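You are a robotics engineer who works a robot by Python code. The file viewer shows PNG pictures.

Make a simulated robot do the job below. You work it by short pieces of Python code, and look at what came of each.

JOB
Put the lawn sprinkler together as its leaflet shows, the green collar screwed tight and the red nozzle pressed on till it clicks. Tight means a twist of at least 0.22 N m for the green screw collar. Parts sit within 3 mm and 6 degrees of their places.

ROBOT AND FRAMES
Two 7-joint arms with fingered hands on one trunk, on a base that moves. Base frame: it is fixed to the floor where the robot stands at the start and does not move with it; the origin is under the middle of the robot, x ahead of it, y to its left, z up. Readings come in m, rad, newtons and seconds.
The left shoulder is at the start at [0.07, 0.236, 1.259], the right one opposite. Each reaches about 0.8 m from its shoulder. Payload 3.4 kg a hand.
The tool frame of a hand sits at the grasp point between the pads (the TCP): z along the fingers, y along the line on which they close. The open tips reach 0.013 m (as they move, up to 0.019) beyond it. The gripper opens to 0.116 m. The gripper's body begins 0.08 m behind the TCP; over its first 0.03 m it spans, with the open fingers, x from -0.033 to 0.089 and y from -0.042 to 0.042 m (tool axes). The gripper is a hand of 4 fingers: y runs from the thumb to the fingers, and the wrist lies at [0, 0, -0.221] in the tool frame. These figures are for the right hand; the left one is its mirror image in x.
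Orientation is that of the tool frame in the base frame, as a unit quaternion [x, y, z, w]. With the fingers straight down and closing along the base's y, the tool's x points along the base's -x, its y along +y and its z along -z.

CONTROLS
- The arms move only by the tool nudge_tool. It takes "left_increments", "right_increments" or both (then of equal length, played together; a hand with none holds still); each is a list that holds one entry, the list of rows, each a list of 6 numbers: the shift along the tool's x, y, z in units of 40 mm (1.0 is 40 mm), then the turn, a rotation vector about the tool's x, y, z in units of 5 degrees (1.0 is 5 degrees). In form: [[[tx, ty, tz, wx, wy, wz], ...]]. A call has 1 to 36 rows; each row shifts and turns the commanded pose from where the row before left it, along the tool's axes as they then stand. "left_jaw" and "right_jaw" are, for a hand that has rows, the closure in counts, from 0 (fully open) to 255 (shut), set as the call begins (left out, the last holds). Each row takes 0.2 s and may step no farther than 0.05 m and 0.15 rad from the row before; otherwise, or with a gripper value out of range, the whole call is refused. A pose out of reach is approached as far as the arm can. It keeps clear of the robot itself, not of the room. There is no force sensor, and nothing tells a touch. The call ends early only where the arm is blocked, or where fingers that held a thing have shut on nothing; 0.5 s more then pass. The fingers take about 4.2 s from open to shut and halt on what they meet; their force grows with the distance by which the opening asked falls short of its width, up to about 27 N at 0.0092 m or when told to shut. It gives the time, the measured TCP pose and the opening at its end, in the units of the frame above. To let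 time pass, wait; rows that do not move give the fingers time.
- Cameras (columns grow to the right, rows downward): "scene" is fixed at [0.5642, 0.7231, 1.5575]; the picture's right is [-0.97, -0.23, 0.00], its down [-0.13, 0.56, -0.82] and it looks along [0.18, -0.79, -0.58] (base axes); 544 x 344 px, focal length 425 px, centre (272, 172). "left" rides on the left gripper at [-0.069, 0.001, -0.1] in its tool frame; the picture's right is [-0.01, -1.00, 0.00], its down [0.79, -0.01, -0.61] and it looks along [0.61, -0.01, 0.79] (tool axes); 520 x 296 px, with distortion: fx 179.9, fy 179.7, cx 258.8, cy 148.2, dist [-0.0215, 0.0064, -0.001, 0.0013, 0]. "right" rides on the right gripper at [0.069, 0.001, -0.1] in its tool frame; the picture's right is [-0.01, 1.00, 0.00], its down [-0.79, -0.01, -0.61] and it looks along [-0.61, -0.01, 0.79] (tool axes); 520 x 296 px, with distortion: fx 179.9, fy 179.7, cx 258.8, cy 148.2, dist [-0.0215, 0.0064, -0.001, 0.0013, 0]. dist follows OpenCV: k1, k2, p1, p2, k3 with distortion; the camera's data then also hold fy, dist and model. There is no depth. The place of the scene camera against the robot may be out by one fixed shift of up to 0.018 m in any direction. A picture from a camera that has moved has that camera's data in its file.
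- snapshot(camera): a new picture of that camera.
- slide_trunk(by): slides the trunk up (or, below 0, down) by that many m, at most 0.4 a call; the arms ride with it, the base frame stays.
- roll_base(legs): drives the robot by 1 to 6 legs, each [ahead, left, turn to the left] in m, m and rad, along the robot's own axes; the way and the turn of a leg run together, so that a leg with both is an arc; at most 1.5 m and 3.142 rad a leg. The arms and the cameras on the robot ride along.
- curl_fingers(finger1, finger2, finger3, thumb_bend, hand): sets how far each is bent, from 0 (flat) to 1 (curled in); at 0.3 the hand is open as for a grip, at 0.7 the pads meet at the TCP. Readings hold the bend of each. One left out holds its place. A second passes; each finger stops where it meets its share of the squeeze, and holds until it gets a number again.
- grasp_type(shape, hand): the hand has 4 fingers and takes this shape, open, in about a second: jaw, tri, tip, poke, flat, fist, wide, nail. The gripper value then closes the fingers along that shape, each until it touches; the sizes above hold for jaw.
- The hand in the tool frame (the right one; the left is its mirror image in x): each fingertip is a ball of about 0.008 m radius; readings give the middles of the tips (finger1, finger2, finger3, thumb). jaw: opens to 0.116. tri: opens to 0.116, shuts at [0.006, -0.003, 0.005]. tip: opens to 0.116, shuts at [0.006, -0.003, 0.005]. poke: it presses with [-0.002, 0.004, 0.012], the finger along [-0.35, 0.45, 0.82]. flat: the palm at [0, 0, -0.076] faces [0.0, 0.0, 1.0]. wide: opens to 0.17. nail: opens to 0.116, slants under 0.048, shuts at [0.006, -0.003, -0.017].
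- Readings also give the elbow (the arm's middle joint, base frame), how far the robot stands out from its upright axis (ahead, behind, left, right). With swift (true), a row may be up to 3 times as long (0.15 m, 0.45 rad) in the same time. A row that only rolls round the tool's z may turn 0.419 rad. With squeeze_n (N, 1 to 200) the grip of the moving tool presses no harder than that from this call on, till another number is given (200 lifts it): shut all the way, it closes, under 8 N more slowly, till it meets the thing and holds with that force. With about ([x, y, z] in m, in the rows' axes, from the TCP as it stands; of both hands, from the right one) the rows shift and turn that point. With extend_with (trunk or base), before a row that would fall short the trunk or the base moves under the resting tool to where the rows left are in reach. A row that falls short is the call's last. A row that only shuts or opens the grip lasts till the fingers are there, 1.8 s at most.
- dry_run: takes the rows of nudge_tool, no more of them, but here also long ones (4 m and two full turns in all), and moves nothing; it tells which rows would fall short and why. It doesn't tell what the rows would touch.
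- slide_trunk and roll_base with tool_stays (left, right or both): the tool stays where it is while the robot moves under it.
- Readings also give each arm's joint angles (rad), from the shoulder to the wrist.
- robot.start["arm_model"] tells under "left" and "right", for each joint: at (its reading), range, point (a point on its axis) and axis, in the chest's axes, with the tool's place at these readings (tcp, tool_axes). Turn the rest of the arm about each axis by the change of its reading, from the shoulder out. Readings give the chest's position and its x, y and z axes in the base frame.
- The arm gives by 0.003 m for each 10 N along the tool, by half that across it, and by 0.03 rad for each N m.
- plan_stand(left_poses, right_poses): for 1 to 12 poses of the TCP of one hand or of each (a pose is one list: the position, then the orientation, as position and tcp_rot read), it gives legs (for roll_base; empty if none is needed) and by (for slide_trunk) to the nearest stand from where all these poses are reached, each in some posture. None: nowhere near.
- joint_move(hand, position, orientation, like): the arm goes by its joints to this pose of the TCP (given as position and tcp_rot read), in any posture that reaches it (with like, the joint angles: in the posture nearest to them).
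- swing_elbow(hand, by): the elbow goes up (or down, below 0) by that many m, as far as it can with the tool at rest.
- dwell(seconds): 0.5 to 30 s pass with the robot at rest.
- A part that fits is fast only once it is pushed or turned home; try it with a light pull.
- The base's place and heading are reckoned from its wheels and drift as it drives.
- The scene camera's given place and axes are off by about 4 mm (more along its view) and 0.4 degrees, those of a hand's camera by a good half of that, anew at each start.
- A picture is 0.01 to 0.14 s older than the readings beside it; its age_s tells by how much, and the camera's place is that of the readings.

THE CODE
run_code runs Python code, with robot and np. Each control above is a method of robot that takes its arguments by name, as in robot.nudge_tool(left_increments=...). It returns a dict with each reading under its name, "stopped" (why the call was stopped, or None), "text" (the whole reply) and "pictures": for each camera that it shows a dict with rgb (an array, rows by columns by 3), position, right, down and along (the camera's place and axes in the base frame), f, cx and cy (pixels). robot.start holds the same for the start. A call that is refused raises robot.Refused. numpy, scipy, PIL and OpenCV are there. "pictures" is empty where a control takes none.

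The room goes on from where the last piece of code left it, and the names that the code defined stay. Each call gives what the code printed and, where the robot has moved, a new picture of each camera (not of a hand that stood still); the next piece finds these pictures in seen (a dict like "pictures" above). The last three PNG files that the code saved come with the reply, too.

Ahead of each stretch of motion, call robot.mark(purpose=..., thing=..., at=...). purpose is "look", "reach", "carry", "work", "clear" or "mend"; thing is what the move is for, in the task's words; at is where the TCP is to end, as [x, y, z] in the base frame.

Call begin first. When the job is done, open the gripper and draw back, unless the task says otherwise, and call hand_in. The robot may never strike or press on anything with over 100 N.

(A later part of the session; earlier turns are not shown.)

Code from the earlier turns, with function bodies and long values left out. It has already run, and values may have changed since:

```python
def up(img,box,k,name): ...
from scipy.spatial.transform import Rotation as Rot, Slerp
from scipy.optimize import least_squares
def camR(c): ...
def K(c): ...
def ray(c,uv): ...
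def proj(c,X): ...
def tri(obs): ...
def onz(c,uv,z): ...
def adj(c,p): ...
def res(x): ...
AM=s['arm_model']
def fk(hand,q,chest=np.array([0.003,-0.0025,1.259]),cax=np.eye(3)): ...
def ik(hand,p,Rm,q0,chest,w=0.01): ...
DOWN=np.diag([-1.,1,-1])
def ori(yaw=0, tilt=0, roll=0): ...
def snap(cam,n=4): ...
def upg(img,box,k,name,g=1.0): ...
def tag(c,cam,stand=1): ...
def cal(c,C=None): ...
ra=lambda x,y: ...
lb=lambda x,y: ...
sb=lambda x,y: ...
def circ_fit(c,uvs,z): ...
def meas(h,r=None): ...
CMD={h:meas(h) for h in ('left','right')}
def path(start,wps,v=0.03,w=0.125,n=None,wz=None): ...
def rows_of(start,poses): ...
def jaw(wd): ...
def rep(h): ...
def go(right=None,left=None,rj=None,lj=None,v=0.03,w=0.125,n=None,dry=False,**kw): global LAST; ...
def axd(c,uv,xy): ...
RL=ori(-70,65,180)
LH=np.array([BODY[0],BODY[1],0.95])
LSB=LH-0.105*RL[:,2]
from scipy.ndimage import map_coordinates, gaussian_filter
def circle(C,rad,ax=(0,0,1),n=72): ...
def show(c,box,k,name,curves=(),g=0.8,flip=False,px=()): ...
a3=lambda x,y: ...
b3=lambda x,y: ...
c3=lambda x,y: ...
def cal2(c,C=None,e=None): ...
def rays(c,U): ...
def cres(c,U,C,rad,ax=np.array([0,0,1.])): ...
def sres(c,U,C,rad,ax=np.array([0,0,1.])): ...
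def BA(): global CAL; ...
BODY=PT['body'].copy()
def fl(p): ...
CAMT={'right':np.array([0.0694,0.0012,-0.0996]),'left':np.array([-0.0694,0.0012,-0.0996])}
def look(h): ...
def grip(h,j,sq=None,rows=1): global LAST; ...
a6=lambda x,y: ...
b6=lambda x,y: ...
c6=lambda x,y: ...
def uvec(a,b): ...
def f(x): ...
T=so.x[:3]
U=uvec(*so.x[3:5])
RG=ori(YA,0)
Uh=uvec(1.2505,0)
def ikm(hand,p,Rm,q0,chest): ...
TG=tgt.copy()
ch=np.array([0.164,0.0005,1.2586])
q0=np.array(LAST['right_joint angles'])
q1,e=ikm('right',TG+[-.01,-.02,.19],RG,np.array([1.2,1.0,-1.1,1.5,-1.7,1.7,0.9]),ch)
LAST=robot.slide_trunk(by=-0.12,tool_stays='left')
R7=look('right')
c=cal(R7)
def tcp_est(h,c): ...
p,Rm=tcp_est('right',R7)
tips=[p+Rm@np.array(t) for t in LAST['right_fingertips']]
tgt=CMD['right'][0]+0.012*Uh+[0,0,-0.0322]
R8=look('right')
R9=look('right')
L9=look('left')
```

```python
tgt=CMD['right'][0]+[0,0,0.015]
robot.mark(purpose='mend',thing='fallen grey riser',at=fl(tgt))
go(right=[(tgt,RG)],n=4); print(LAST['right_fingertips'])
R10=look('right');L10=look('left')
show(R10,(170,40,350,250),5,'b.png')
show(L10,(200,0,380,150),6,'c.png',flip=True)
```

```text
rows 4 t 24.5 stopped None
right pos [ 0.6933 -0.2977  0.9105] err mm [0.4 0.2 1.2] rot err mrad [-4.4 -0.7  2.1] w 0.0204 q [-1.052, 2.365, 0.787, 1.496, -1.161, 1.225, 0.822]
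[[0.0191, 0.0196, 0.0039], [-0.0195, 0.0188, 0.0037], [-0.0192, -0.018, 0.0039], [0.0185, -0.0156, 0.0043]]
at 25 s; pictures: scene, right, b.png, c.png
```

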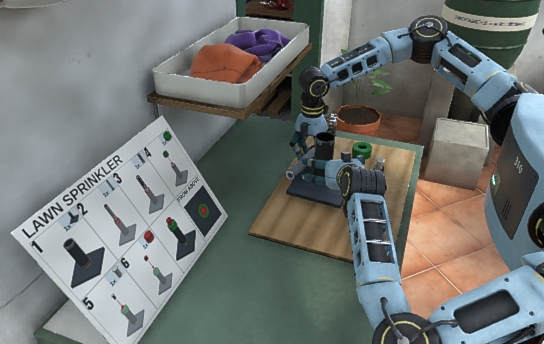

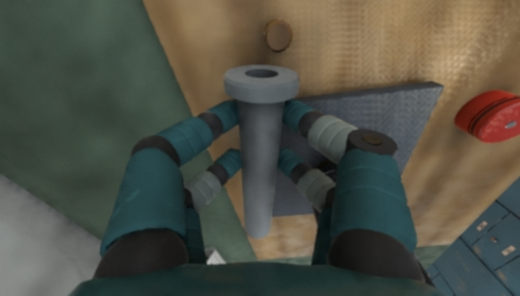

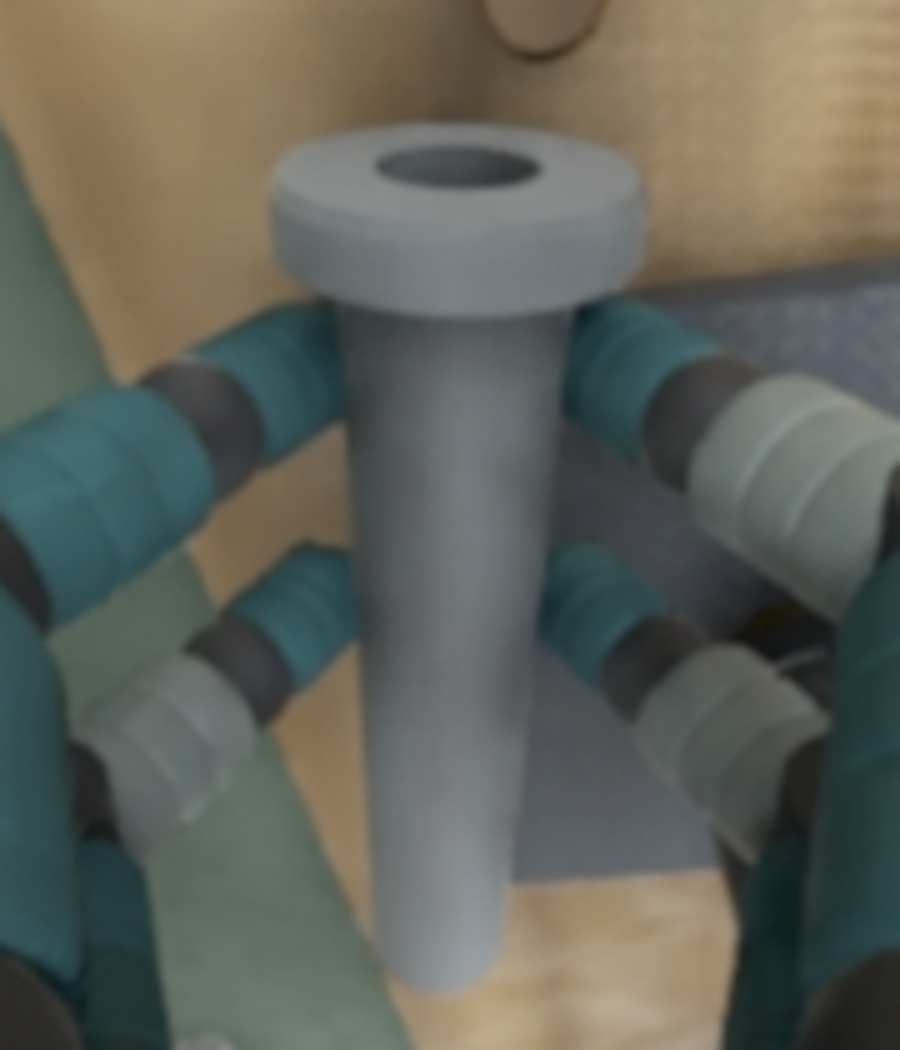

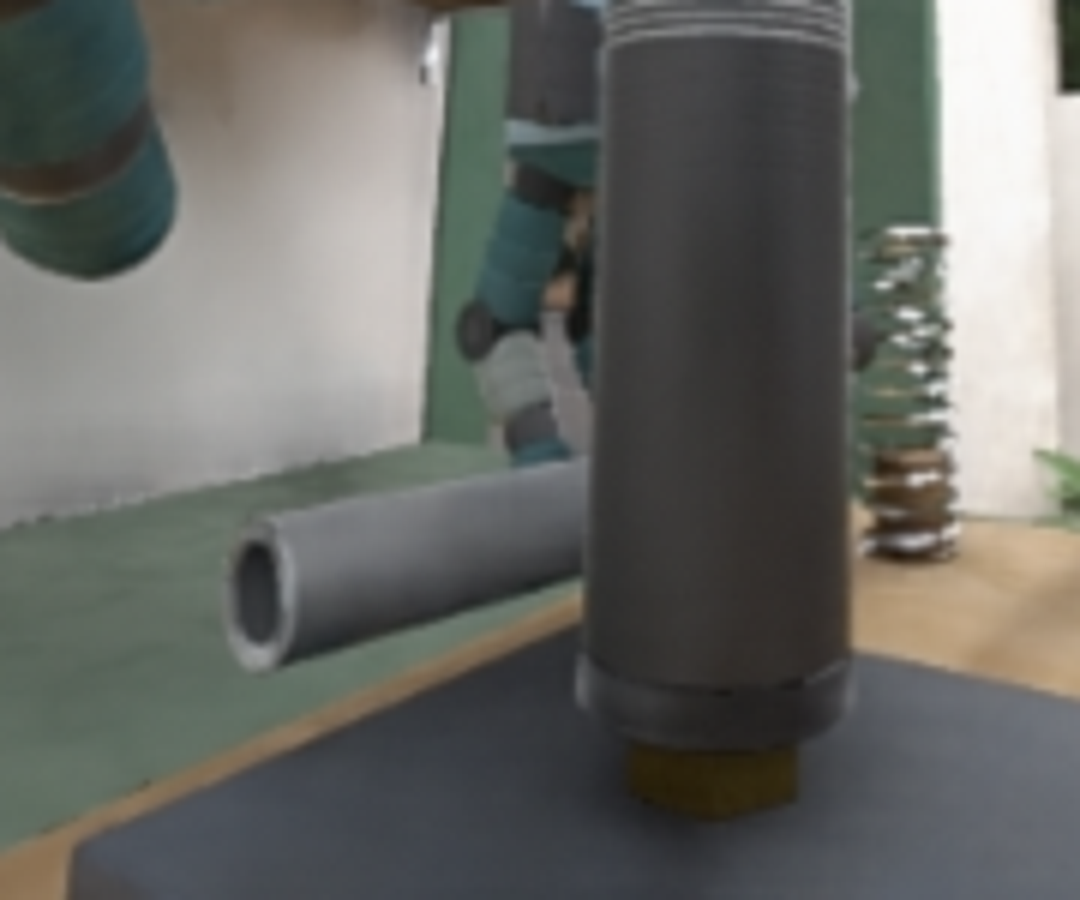

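```python
a10=lambda x,y:(170+x/5,40+y/5)
cR=cal(R10);cL=cal(L10); p,Rm=tcp_est('right',R10)
def f(x):
    B=x[:3];u=uvec(x[3],x[4]);T_=B+0.151*u
    return np.concatenate([0.5*(proj(cL,T_)[0]-(380-258/6,150-592/6)),proj(cR,B)[0]-a10(459,165),
      sres(cR,[a10(*q) for q in [(349,470),(560,470),(365,720),(524,720),(375,900),(509,900)]],B,x[5],u),
      cres(cR,[a10(440,995)],T_,x[5],u),[(x[5]-.0135)/.0003],sres(cR,[a10(273,225),a10(648,225)],B,x[6],u),[((Rm.T@(B-p))[2]-0.0035)/.001]])
so=least_squares(f,[*(T-.151*U+[0,0,.015]),1.25,0,.0135,.02],x_scale=[.01]*3+[.1,.1,.01,.01]);print(so.x,so.fun.round(2))
Bt=Rm.T@(so.x[:3]-p); ut=Rm.T@uvec(*so.x[3:5]); print(Bt,ut)
def upright(Rn,ut):
    a=Rn@ut; ax=np.cross(a,[0,0,1.]); return Rot.from_rotvec(ax/np.linalg.norm(ax)*np.arccos(a[2])).as_matrix()@Rn
RH=upright(ori(48,90),ut); tgt=BODY+[0,0,0.007]-RH@Bt
wp=[((0.690,-0.305,0.985),ori(71,8)),((0.675,-0.285,1.07),ori(60,50)),((0.653,-0.243,1.088),ori(50,84)),(tgt,RH)]
go(right=wp,v=0.025,w=0.1,dry=True)
```

```text
[ 0.6752 -0.3355  0.907   1.2221  0.0191  0.0135  0.0207] [-0.68  0.09  0.38  0.21  0.33  1.   -0.28 -0.87 -0.35 -0.04  0.17  0.12 -0.06  0.06 -0.03]
[0.0414 0.0042 0.0035] [-0.9993 -0.0306 -0.023 ]
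20 every row is in reach
right fingertips at the last pose, as now bent (base frame): [[0.633, -0.207, 1.054], [0.632, -0.207, 1.092], [0.66, -0.232, 1.093], [0.659, -0.232, 1.055]]
at 25 s; pictures: scene
```

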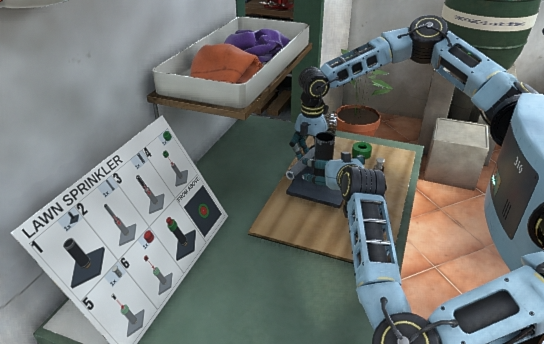

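```python
Bt=np.array([0.0414,0.003,0.0035]); ut=np.array([-1,-0.02,-0.012]);ut/=np.linalg.norm(ut)
RH=upright(ori(48,90),ut); tgt=BODY+[0,0,0.007]-RH@Bt; wp[-1]=(tgt,RH)
robot.mark(purpose='carry',thing='grey riser into the sprinkler body',at=fl(tgt))
go(right=wp,v=0.025,w=0.1); print(LAST['right_fingertips'])
R11=look('right');L11=look('left')
show(cal(R11),(190,0,330,250),5,'a.png',[circle(BODY,.0243)])
show(cal(L11),(200,110,320,260),8,'b.png',[circle(BODY,.0243)],flip=True)
```

```text
rows 20 t 29.0 stopped None
right pos [ 0.644  -0.2239  1.0754] err mm [ 0.8 -0.3  2.8] rot err mrad [ 1.6 -2.4  1. ] w 0.0204 q [-0.691, 1.29, 0.576, 2.215, -0.337, 0.368, 0.065]
[[0.019, 0.0201, 0.0039], [-0.0195, 0.0188, 0.0037], [-0.0192, -0.018, 0.0039], [0.0185, -0.0156, 0.0043]]
at 29 s; pictures: scene, right, a.png, b.png
```

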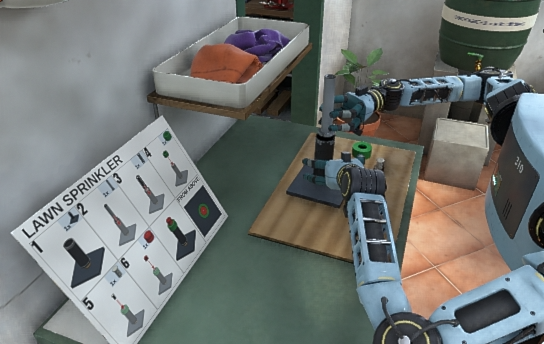

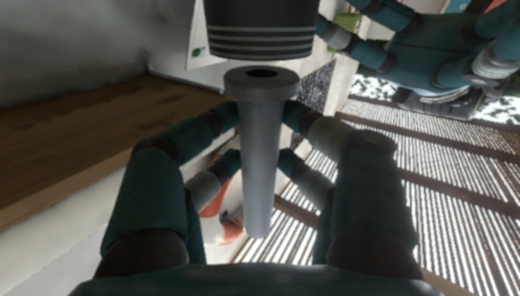

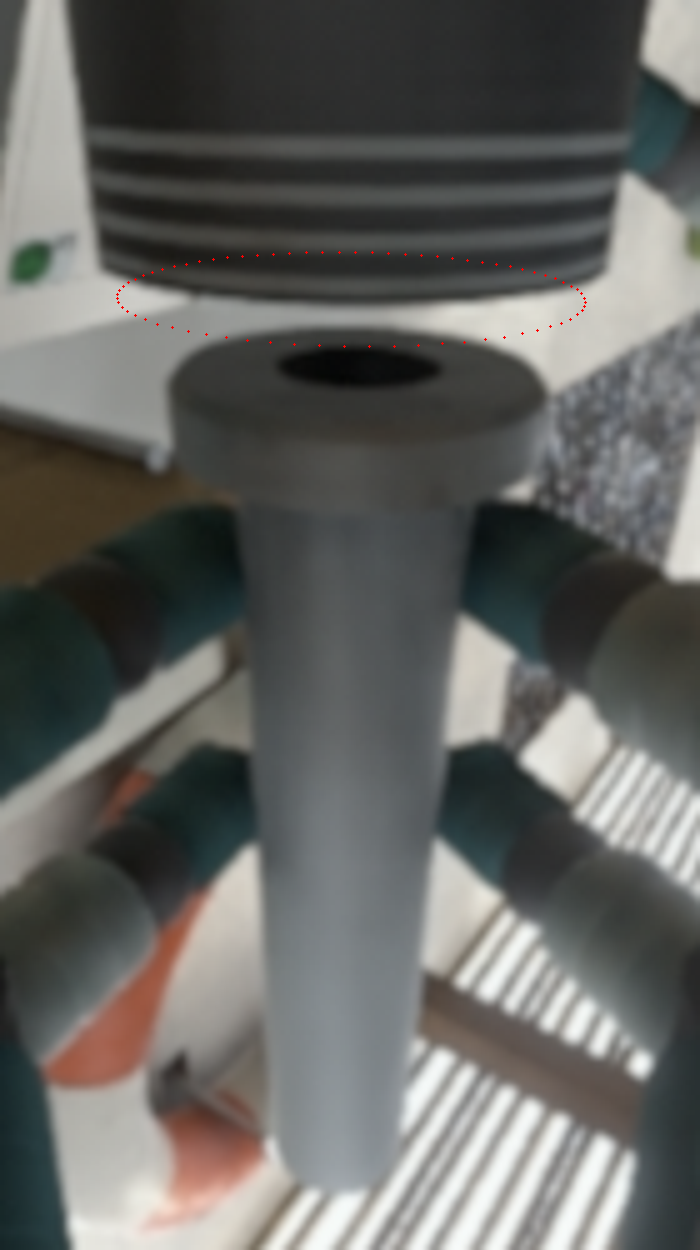

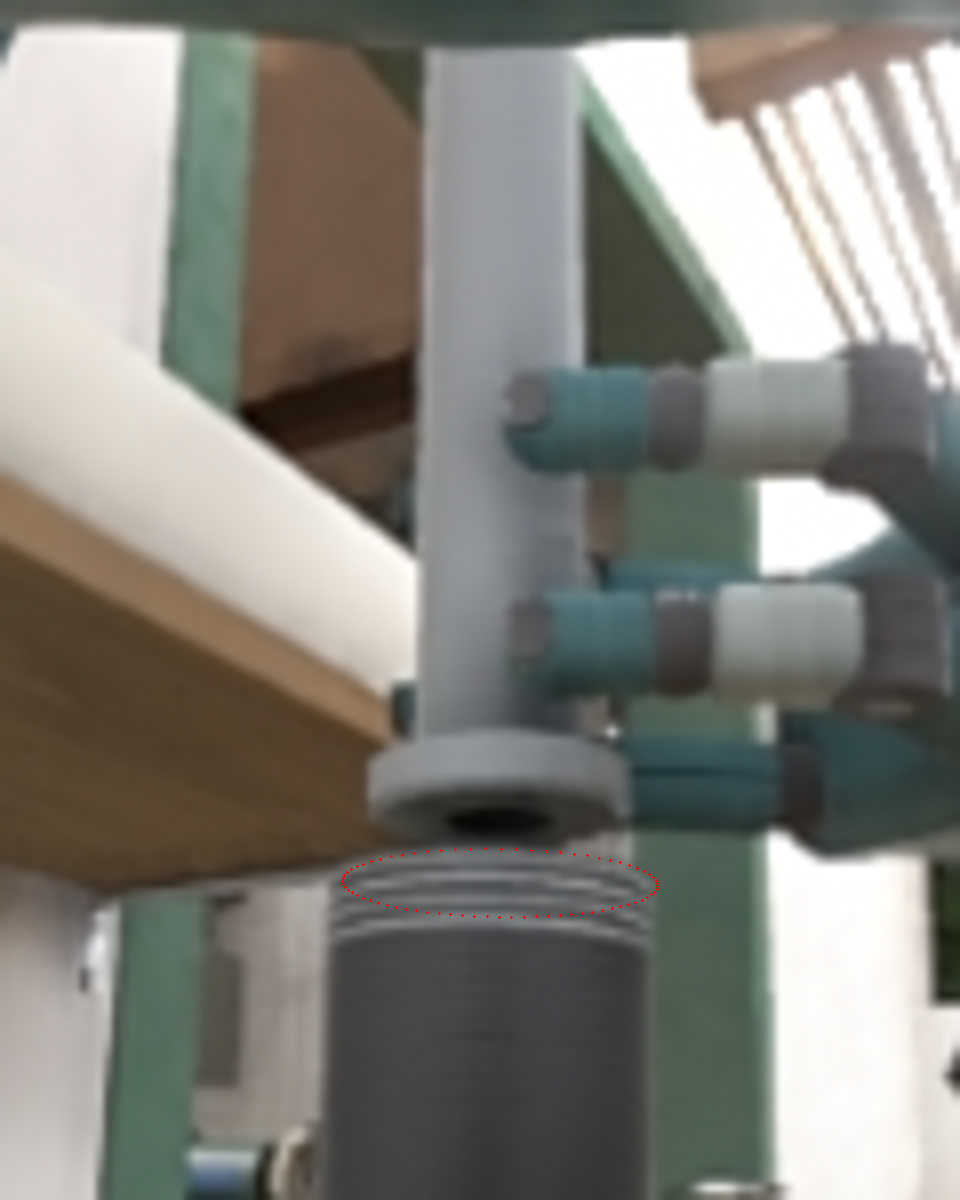

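```python
def hedge(c,u,row,win=3.5,hr=1.0):
    us=np.arange(u-win,u+win+.01,0.125); im=c['rgb']
    pr=np.array([np.mean([map_coordinates(im[:,:,k],[np.full_like(us,row-0.5+dr),us-0.5],order=3,mode='nearest') for dr in (-hr,0,hr)],0) for k in range(3)])
    g_=np.linalg.norm(np.gradient(pr,axis=1),axis=0); i=int(np.argmax(g_)); lo=hi=i
    while lo>0 and g_[lo-1]>0.4*g_[i]: lo-=1
    while hi<len(g_)-1 and g_[hi+1]>0.4*g_[i]: hi+=1
    w_=g_[lo:hi+1]-0.4*g_[i]; return (float((us[lo:hi+1]*w_).sum()/w_.sum()),row)
a11=lambda x,y:hedge(R11,190+x/5,y/5,2.5); b11=lambda x,y:hedge(L11,320-x/8,260-y/8,2)
eb={'R':[a11(*q) for q in [(72,20),(645,20),(84,120),(95,200),(617,200),(101,245),(610,245)]],'L':[b11(*q) for q in [(328,980),(651,980),(324,1100),(651,1100),(321,1190),(652,1190),(305,1700),(655,1700)]]}
et={'R':[a11(*q) for q in [(251,700),(450,700),(262,950),(426,930),(270,1100),(455,640)]],'L':[b11(*q) for q in [(426,80),(581,160),(423,250),(584,300),(421,420),(585,500),(419,530)]]}
ef={'R':[a11(170,405),a11(548,405)],'L':[b11(368,790),b11(630,790)]}
def relfit(cams,eb,extra,x0,xs):
    ks=list(cams); n0=6*len(ks)
    def f(x):
        cs={k:cal2(cams[k],e=x[6*i:6*i+6]) for i,k in enumerate(ks)}
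        r=[x[:n0]/np.tile([.0012]*3+[.002]*3,len(ks)),[(x[n0]-.0248)/.0004]]
        r+=[sres(cs[k],eb[k],BODY,x[n0])/0.3 for k in eb]
        return np.concatenate(r+[np.atleast_1d(a) for a in extra(cs,x[n0+1:],x[n0])])
    so=least_squares(f,np.r_[np.zeros(n0),.0248,x0],x_scale=np.r_[np.full(n0+1,.002),xs],loss='soft_l1')
    print('cam e',(so.x[:n0]*1e3).round(1),'rb',so.x[n0].round(4));print('res',so.fun[n0:].round(1))
    return so.x[n0+1:],{k:cal2(cams[k],e=so.x[6*i:6*i+6]) for i,k in enumerate(ks)}
def ax_(a,b): v=np.array([a,b,1.]);return v/np.linalg.norm(v)
def ex(cs,x,rb):
    B=BODY+x[:3];u=ax_(*x[3:5])
    return [sres(cs[k],et[k],B,x[5],u)/.3 for k in et]+[sres(cs[k],ef[k],B,x[6],u)/.3 for k in ef]+[(proj(cs['R'],B)[0]-(190+360/5,367/5))/.4,(proj(cs['L'],B)[0]-(320-500/8,260-820/8))/.4,cres(cs['R'],[(260,299/5)],BODY,rb-.0005)/.5,cres(cs['L'],[(259,260-851/8)],BODY,rb-.0005)/.5]
x,cs=relfit({'R':R11,'L':L11},eb,ex,[0,0,.01,0,0,.0135,.02],[.002]*3+[.02]*2+[.002]*2);print(x*1e3)
```

```text
cam e [ 2.2  2.5  4.2  0.1 -0.7 -0.  -1.8  0.5  0.2  0.1  0.6 -0.5] rb 0.0248
res [ 0.1  0.3  0.2 -0.   0.6  0.3 -0.1  0.7 -0.  -2.2 -0.5 -2.4 -3.  -2.5 -0.3 -0.2 -2.2 -0.9 -1.   0.1  1.  -0.5  1.   1.   0.   1.3  0.6  1.4  1.
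  0.1 -0.8  0.5  1.1 -0.9 -0.1  0.7  0.2 -0.2  0.1]
[-1.1005 -0.0188 11.0666  9.4782 -3.3866 13.5572 20.2574]
at 29 s; pictures: none, as the robot has not moved
```

```python
def corr(h,pt_tool,dp,lean=(0,0)):
    p,Rm=CMD[h]; Rn=Rot.from_rotvec([lean[1],-lean[0],0]).as_matrix()@Rm
    return p+Rm@pt_tool+np.array(dp)-Rn@pt_tool,Rn
p1,Rn=corr('right',Bt,[0.0011,0.0001,-0.005],(0.008,-0.003)); tgt=p1+[0,0,-0.0155]
robot.mark(purpose='carry',thing='grey riser into the sprinkler body',at=fl(tgt))
go(right=[(p1,Rn),(tgt,Rn)],v=0.005); print(LAST['right_fingertips'])
R12=look('right');L12=look('left')
show(cal(R12),(190,0,330,250),5,'a.png')
show(cal(L12),(200,110,320,260),8,'b.png',flip=True)
```

```text
rows 7 t 30.7 stopped None
right pos [ 0.6443 -0.2226  1.0526] err mm [0.3 0.8 0.5] rot err mrad [-2.2 -3.5  6.1] w 0.0204 q [-0.62, 1.264, 0.45, 2.194, -0.318, 0.377, -0.031]
[[0.019, 0.0201, 0.0039], [-0.0195, 0.0188, 0.0037], [-0.0192, -0.018, 0.0039], [0.0191, -0.0162, 0.0036]]
at 31 s; pictures: scene, right, a.png, b.png
```

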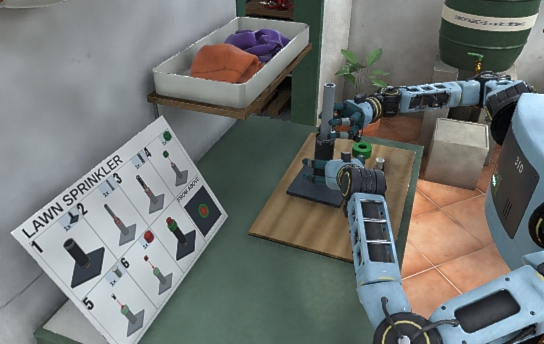

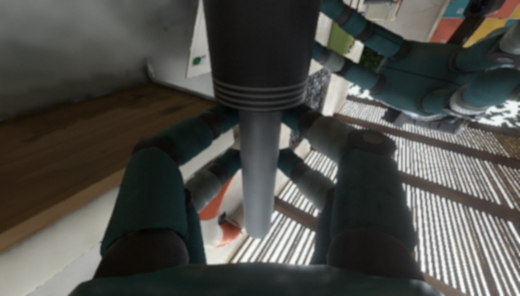

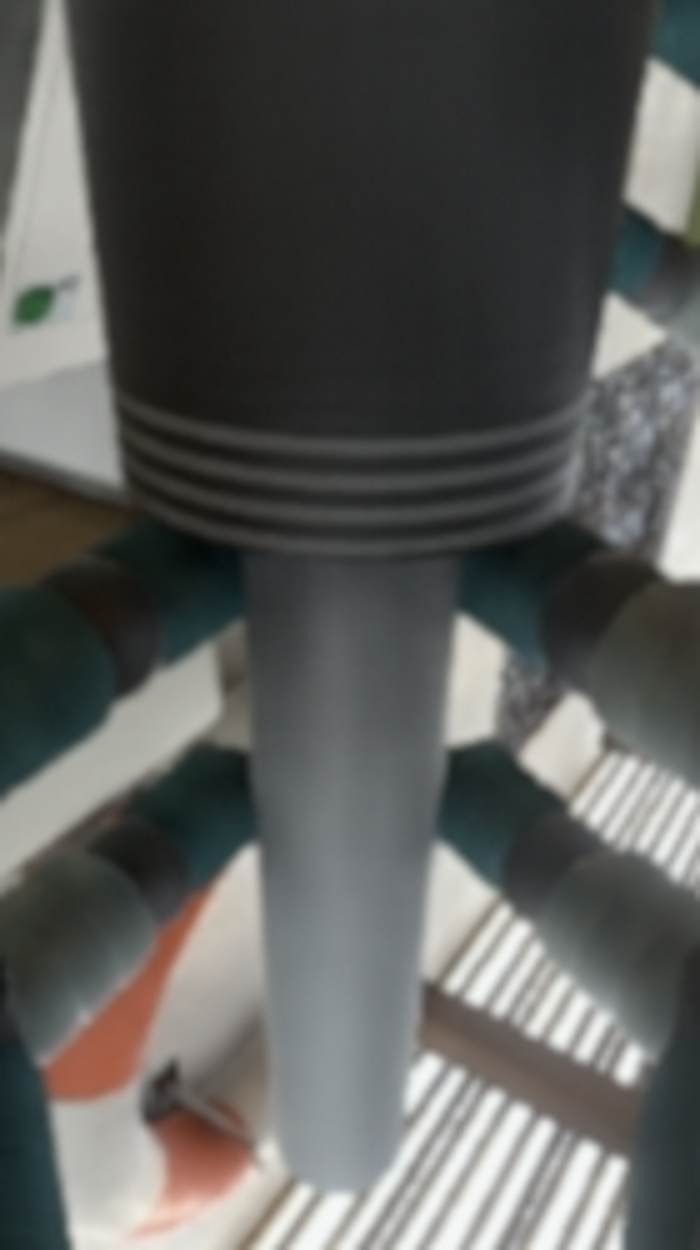

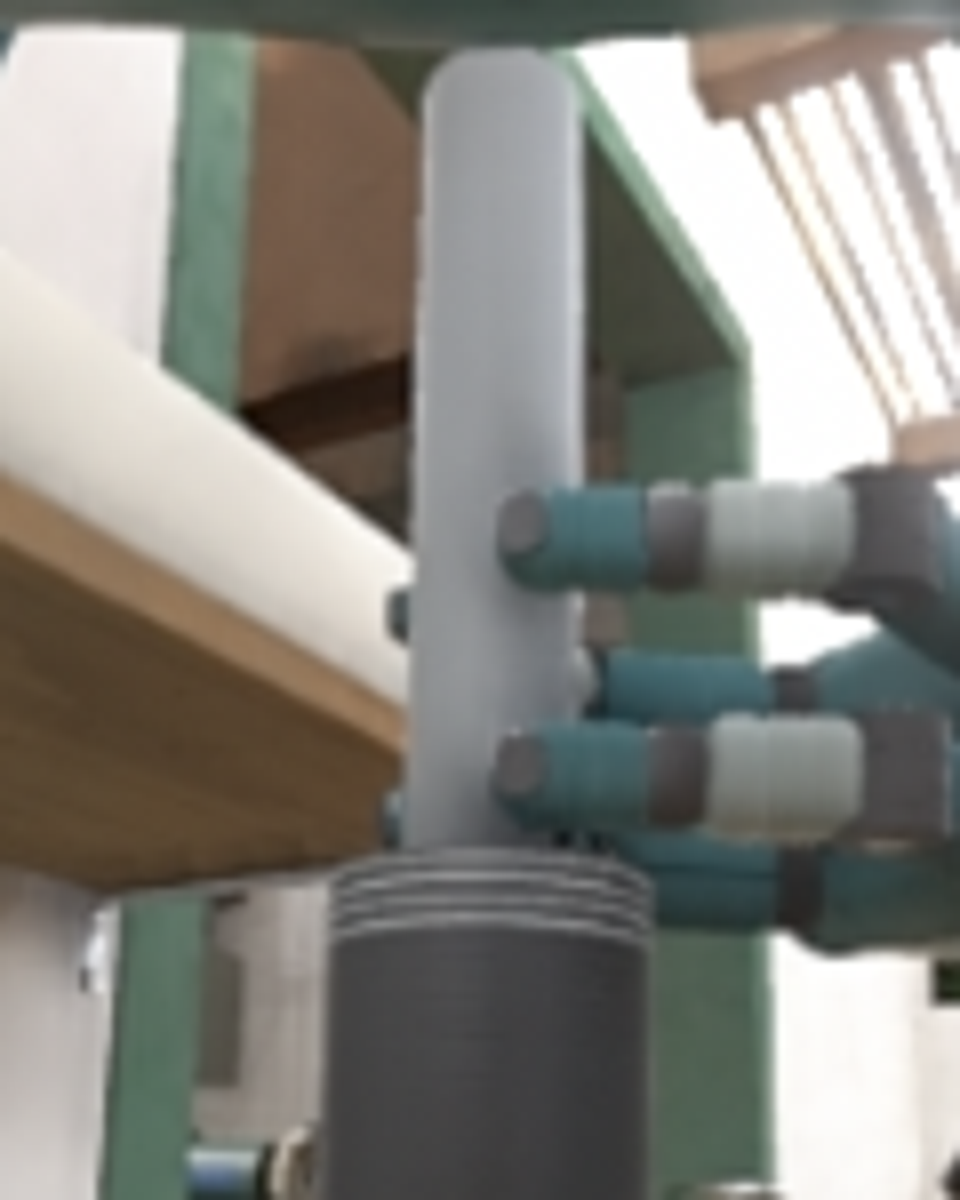

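```python
PL=np.array([-0.019,0,0.004])
tgt=np.array([BODY[0],BODY[1],1.151])-RL@PL; hl=uvec(np.radians(-70),0)
wp=[(CMD['left'][0]+[0,0,0.13]+0.012*hl,RL),(tgt-0.04*hl+[0,0,0.002],RL),(tgt,RL)]
def ok(**W):
    n=max(len(path(CMD[h],x)) for h,x in W.items())
    d=robot.dry_run(**{h+'_increments':rows_of(CMD[h],path(CMD[h],x,n=n)) for h,x in W.items()})
    assert d['text'].startswith('every row'),d['text']
ok(left=wp)
robot.mark(purpose='mend',thing='top of the grey riser, taken over by the left hand',at=fl(tgt))
go(left=wp,v=0.02,lj=jaw(0.040))
R13=look('right');L13=look('left')
p,Rm=tcp_est('left',L13); tips=[p+Rm@np.array(t) for t in LAST['left_fingertips']]; print(p+Rm@PL)
c=cal(L13); TOP=np.array([BODY[0],BODY[1],1.164])
show(c,(190,0,330,190),6,'b.png',[circle(TOP,.0135)]+[circle(t,.008,t-c['position']) for t in tips],flip=True)
c=cal2(R13,e=np.array([2.2,2.5,4.2,0,0,0])*1e-3)
show(c,(210,170,330,280),8,'a.png',[circle(TOP,.0135)]+[circle(t,.008,t-c['position']) for t in tips],flip=True,g=0.6)
```

```text
rows 14 t 34.0 stopped None
left pos [ 0.6456 -0.224   1.1709] err mm [0.5 0.1 1. ] rot err mrad [ 5.2 -0.6  5.8] w 0.0398 q [1.454, 0.049, -1.051, 1.538, -1.946, 0.965, 1.78]
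[ 0.6448 -0.2194  1.1513]
at 34 s; pictures: scene, left, b.png, a.png
```

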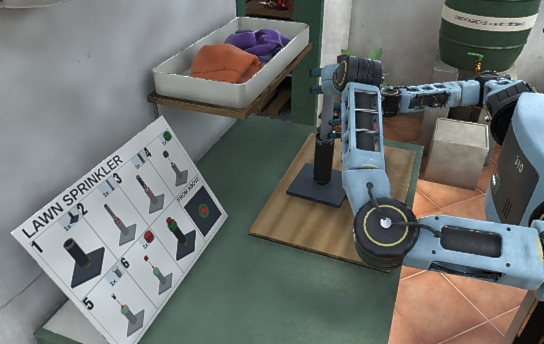

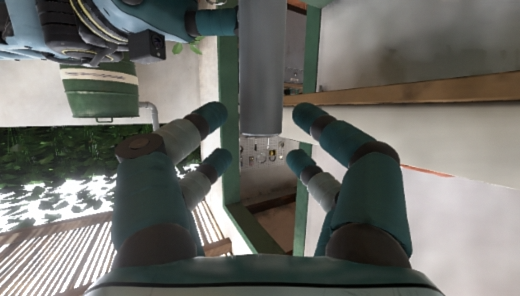

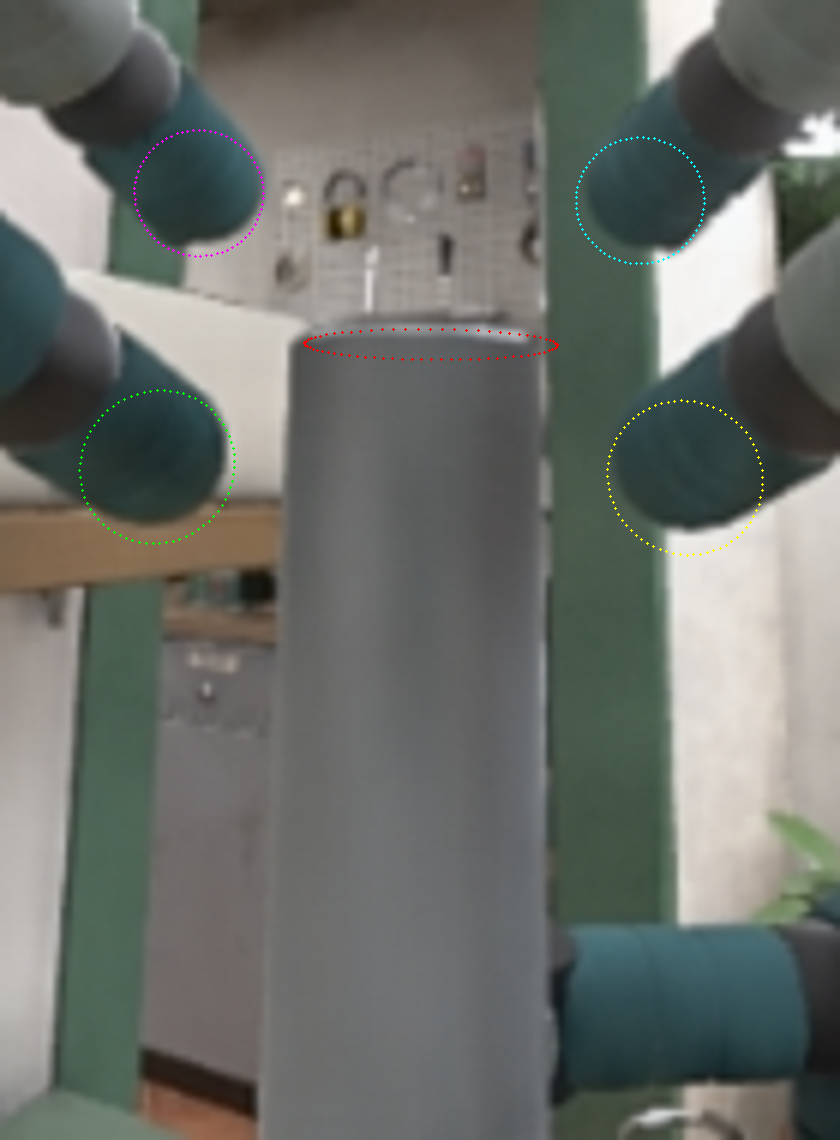

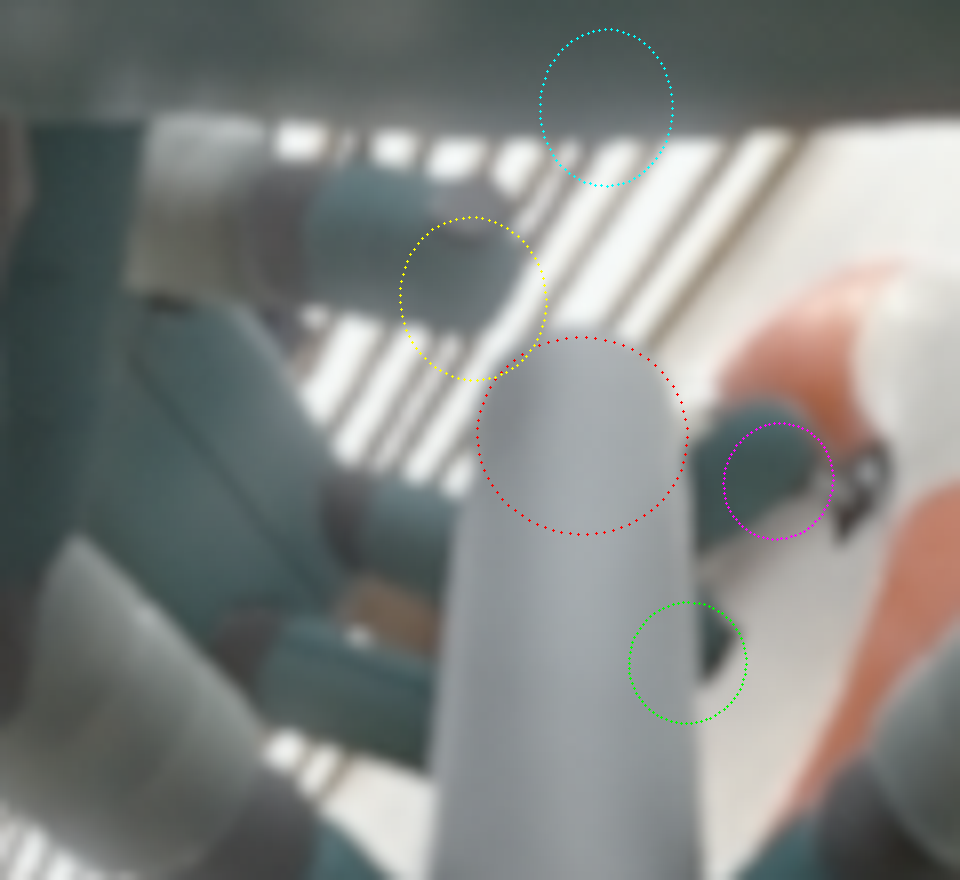

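```python
def shift_grip(h,dp,j,sq,Rn=None,extra=3):
    global LAST
    new=(CMD[h][0]+np.array(dp),CMD[h][1] if Rn is None else Rn)
    rows=[rows_of(CMD[h],[new])[0]+[[0.]*6]*extra]
    LAST=robot.nudge_tool(**{h+'_increments':rows,h+'_jaw':j},squeeze_n=sq); CMD[h]=new
    print('t',LAST['clock'],LAST['stopped'],LAST[h+'_fingertips'],LAST[h+'_bend']); rep(h)
shift_grip('left',0.0017*hl-0.0007*RL[:,1],255,16)
R14=look('right');L14=look('left')
show(L14,(190,0,330,190),6,'b.png',flip=True)
show(R14,(210,170,330,280),8,'a.png',flip=True,g=0.6)
print(robot.snapshot(camera='scene')['text'])
```

```text
t 35.4 None [[-0.019, 0.0221, 0.0039], [0.0192, 0.0104, 0.005], [0.0195, -0.0115, 0.0048], [-0.0191, -0.0183, 0.005]] [0.61, 0.68, 0.68, 0.62]
left pos [ 0.6485 -0.2251  1.1701] err mm [2.1 0.3 0.2] rot err mrad [ 3.3 -1.3  7.8] w 0.0186 q [1.456, 0.044, -1.051, 1.527, -1.946, 0.962, 1.777]
taken
at 35 s; pictures: scene, left, b.png, a.png
```

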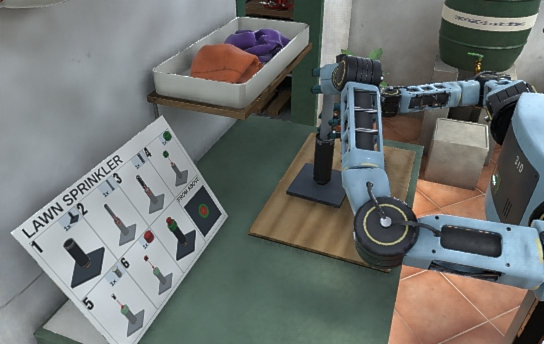

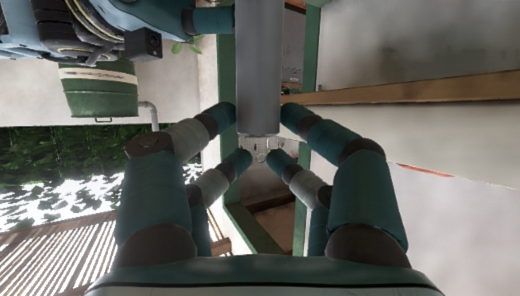

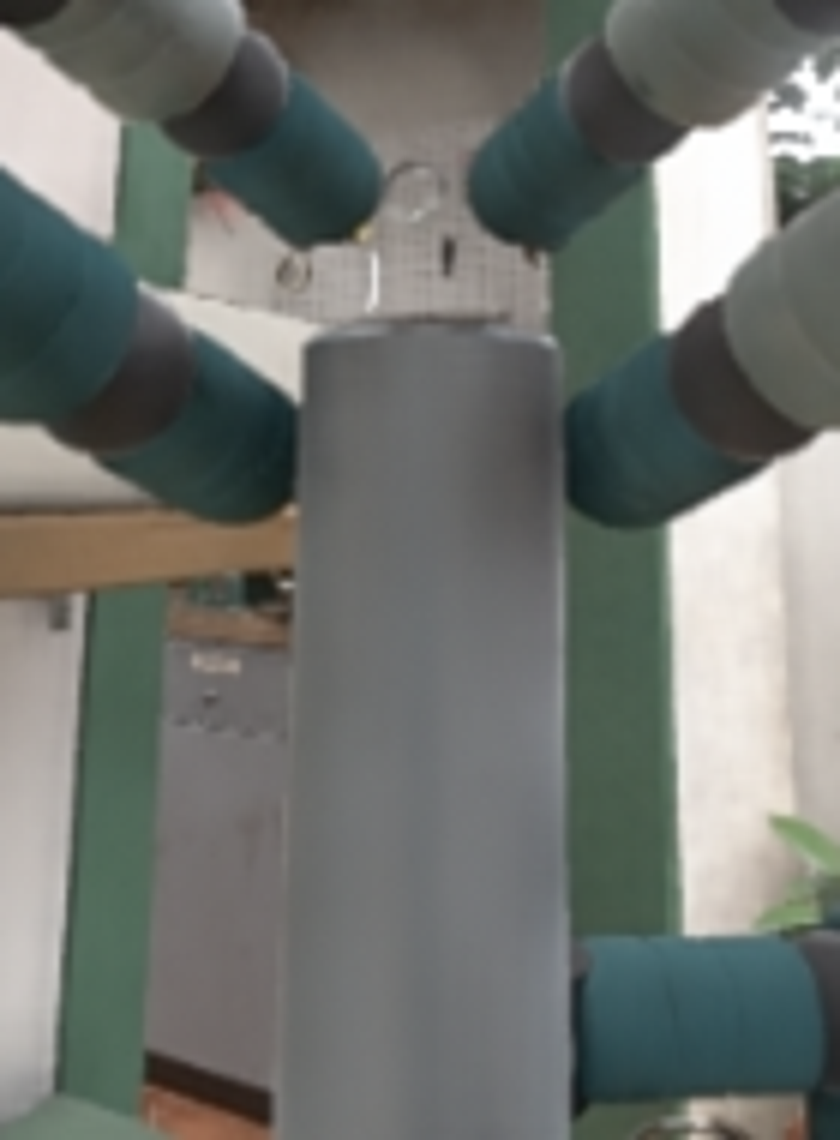

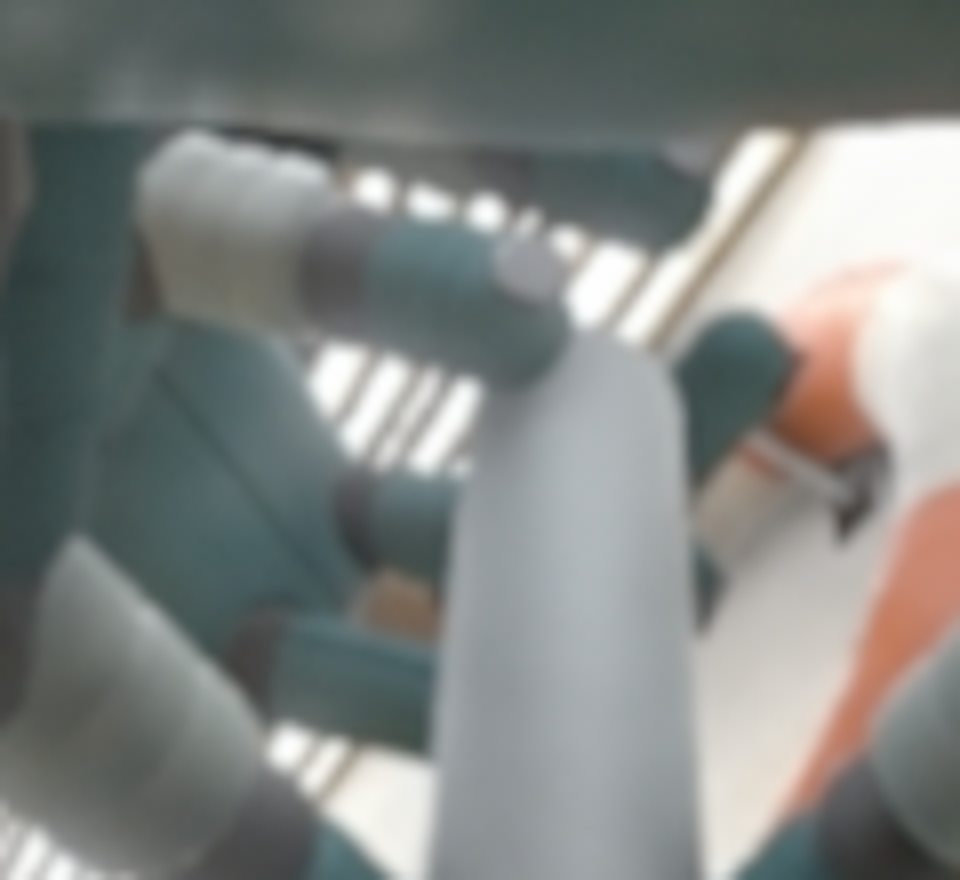

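```python
LAST=robot.dwell(seconds=0.6); print(LAST['clock'],LAST['left_fingertips'],LAST['left_width'],LAST['right_fingertips'])
R15=look('right');L15=look('left')
show(L15,(190,0,330,190),6,'b.png',flip=True)
show(R15,(210,170,330,280),8,'a.png',flip=True,g=0.6)
```

```text
36.0 [[-0.0193, 0.0199, 0.0047], [0.0188, 0.0063, 0.004], [0.0185, -0.0063, 0.0039], [-0.0191, -0.017, 0.0035]] 0.0152 [[0.019, 0.0201, 0.0039], [-0.0195, 0.0188, 0.0037], [-0.0188, -0.017, 0.0039], [0.0191, -0.0162, 0.0036]]
at 36 s; pictures: scene, b.png, a.png
```

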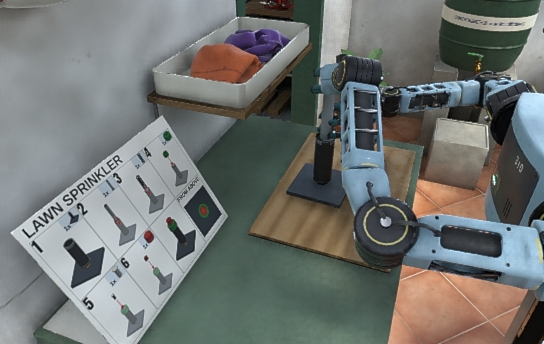

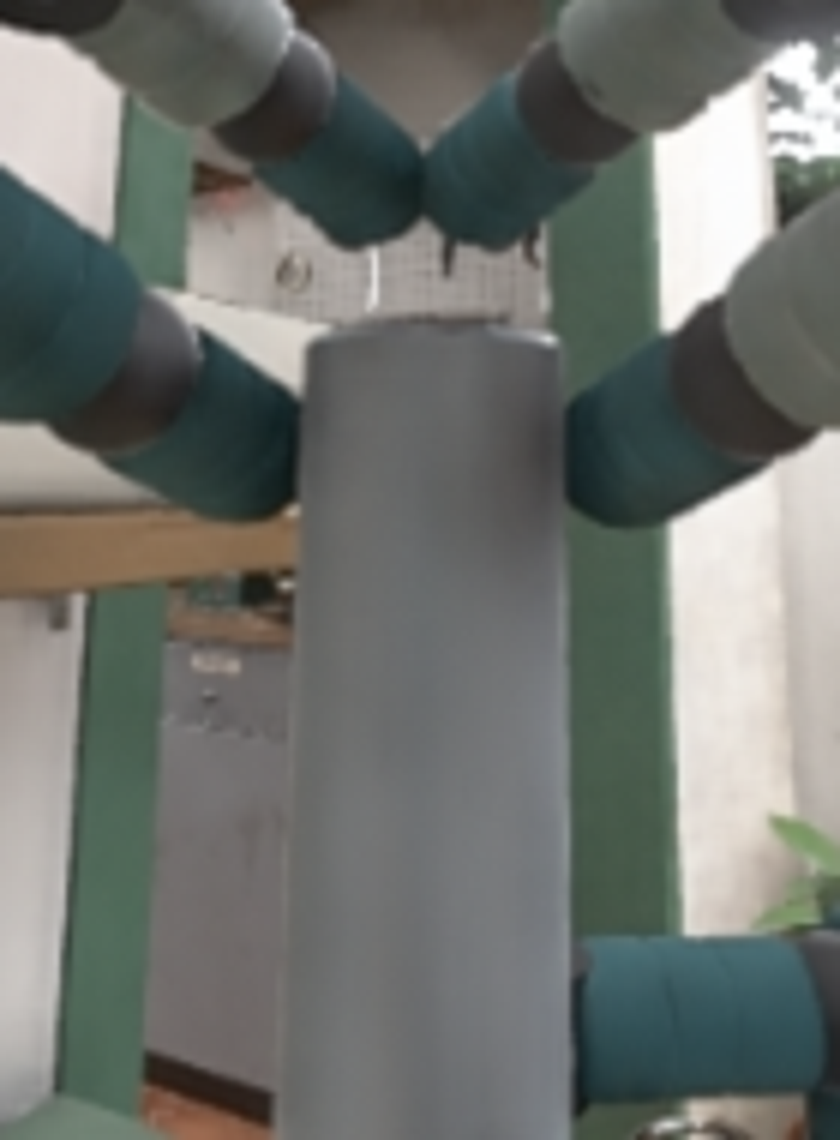

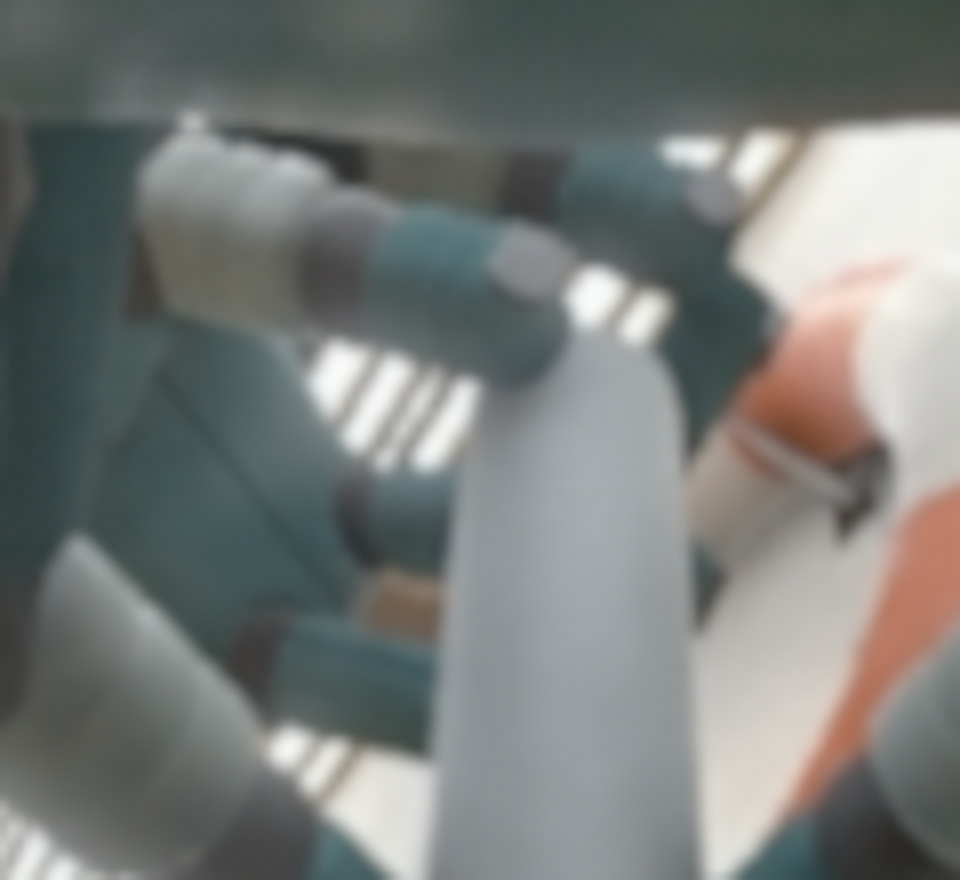

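```python
robot.mark(purpose='clear',thing='grey riser (right hand lets go)',at=fl(CMD['right'][0]))
grip('right',jaw(0.042))
print(LAST['left_fingertips'])
R16=look('right');L16=look('left')
show(L16,(190,0,330,190),5,'b.png',flip=True)
show(R16,(190,0,330,280),4,'a.png',flip=True,g=0.6)
```

```text
t 37.0 None [[0.0197, 0.0301, 0.0048], [-0.02, 0.0288, 0.0038], [-0.0185, -0.0285, 0.0036], [0.0196, -0.0297, 0.0049]] [0.55, 0.55, 0.56, 0.56]
right pos [ 0.6445 -0.2227  1.0527] err mm [0.5 0.7 0.6] rot err mrad [-1.6 -4.7  9.3] w 0.0422 q [-0.616, 1.264, 0.447, 2.194, -0.318, 0.377, -0.035]
[[-0.0193, 0.0199, 0.0047], [0.0196, 0.0054, 0.0024], [0.0193, -0.0056, 0.0025], [-0.0191, -0.0164, 0.0038]]
at 37 s; pictures: scene, right, b.png, a.png
```

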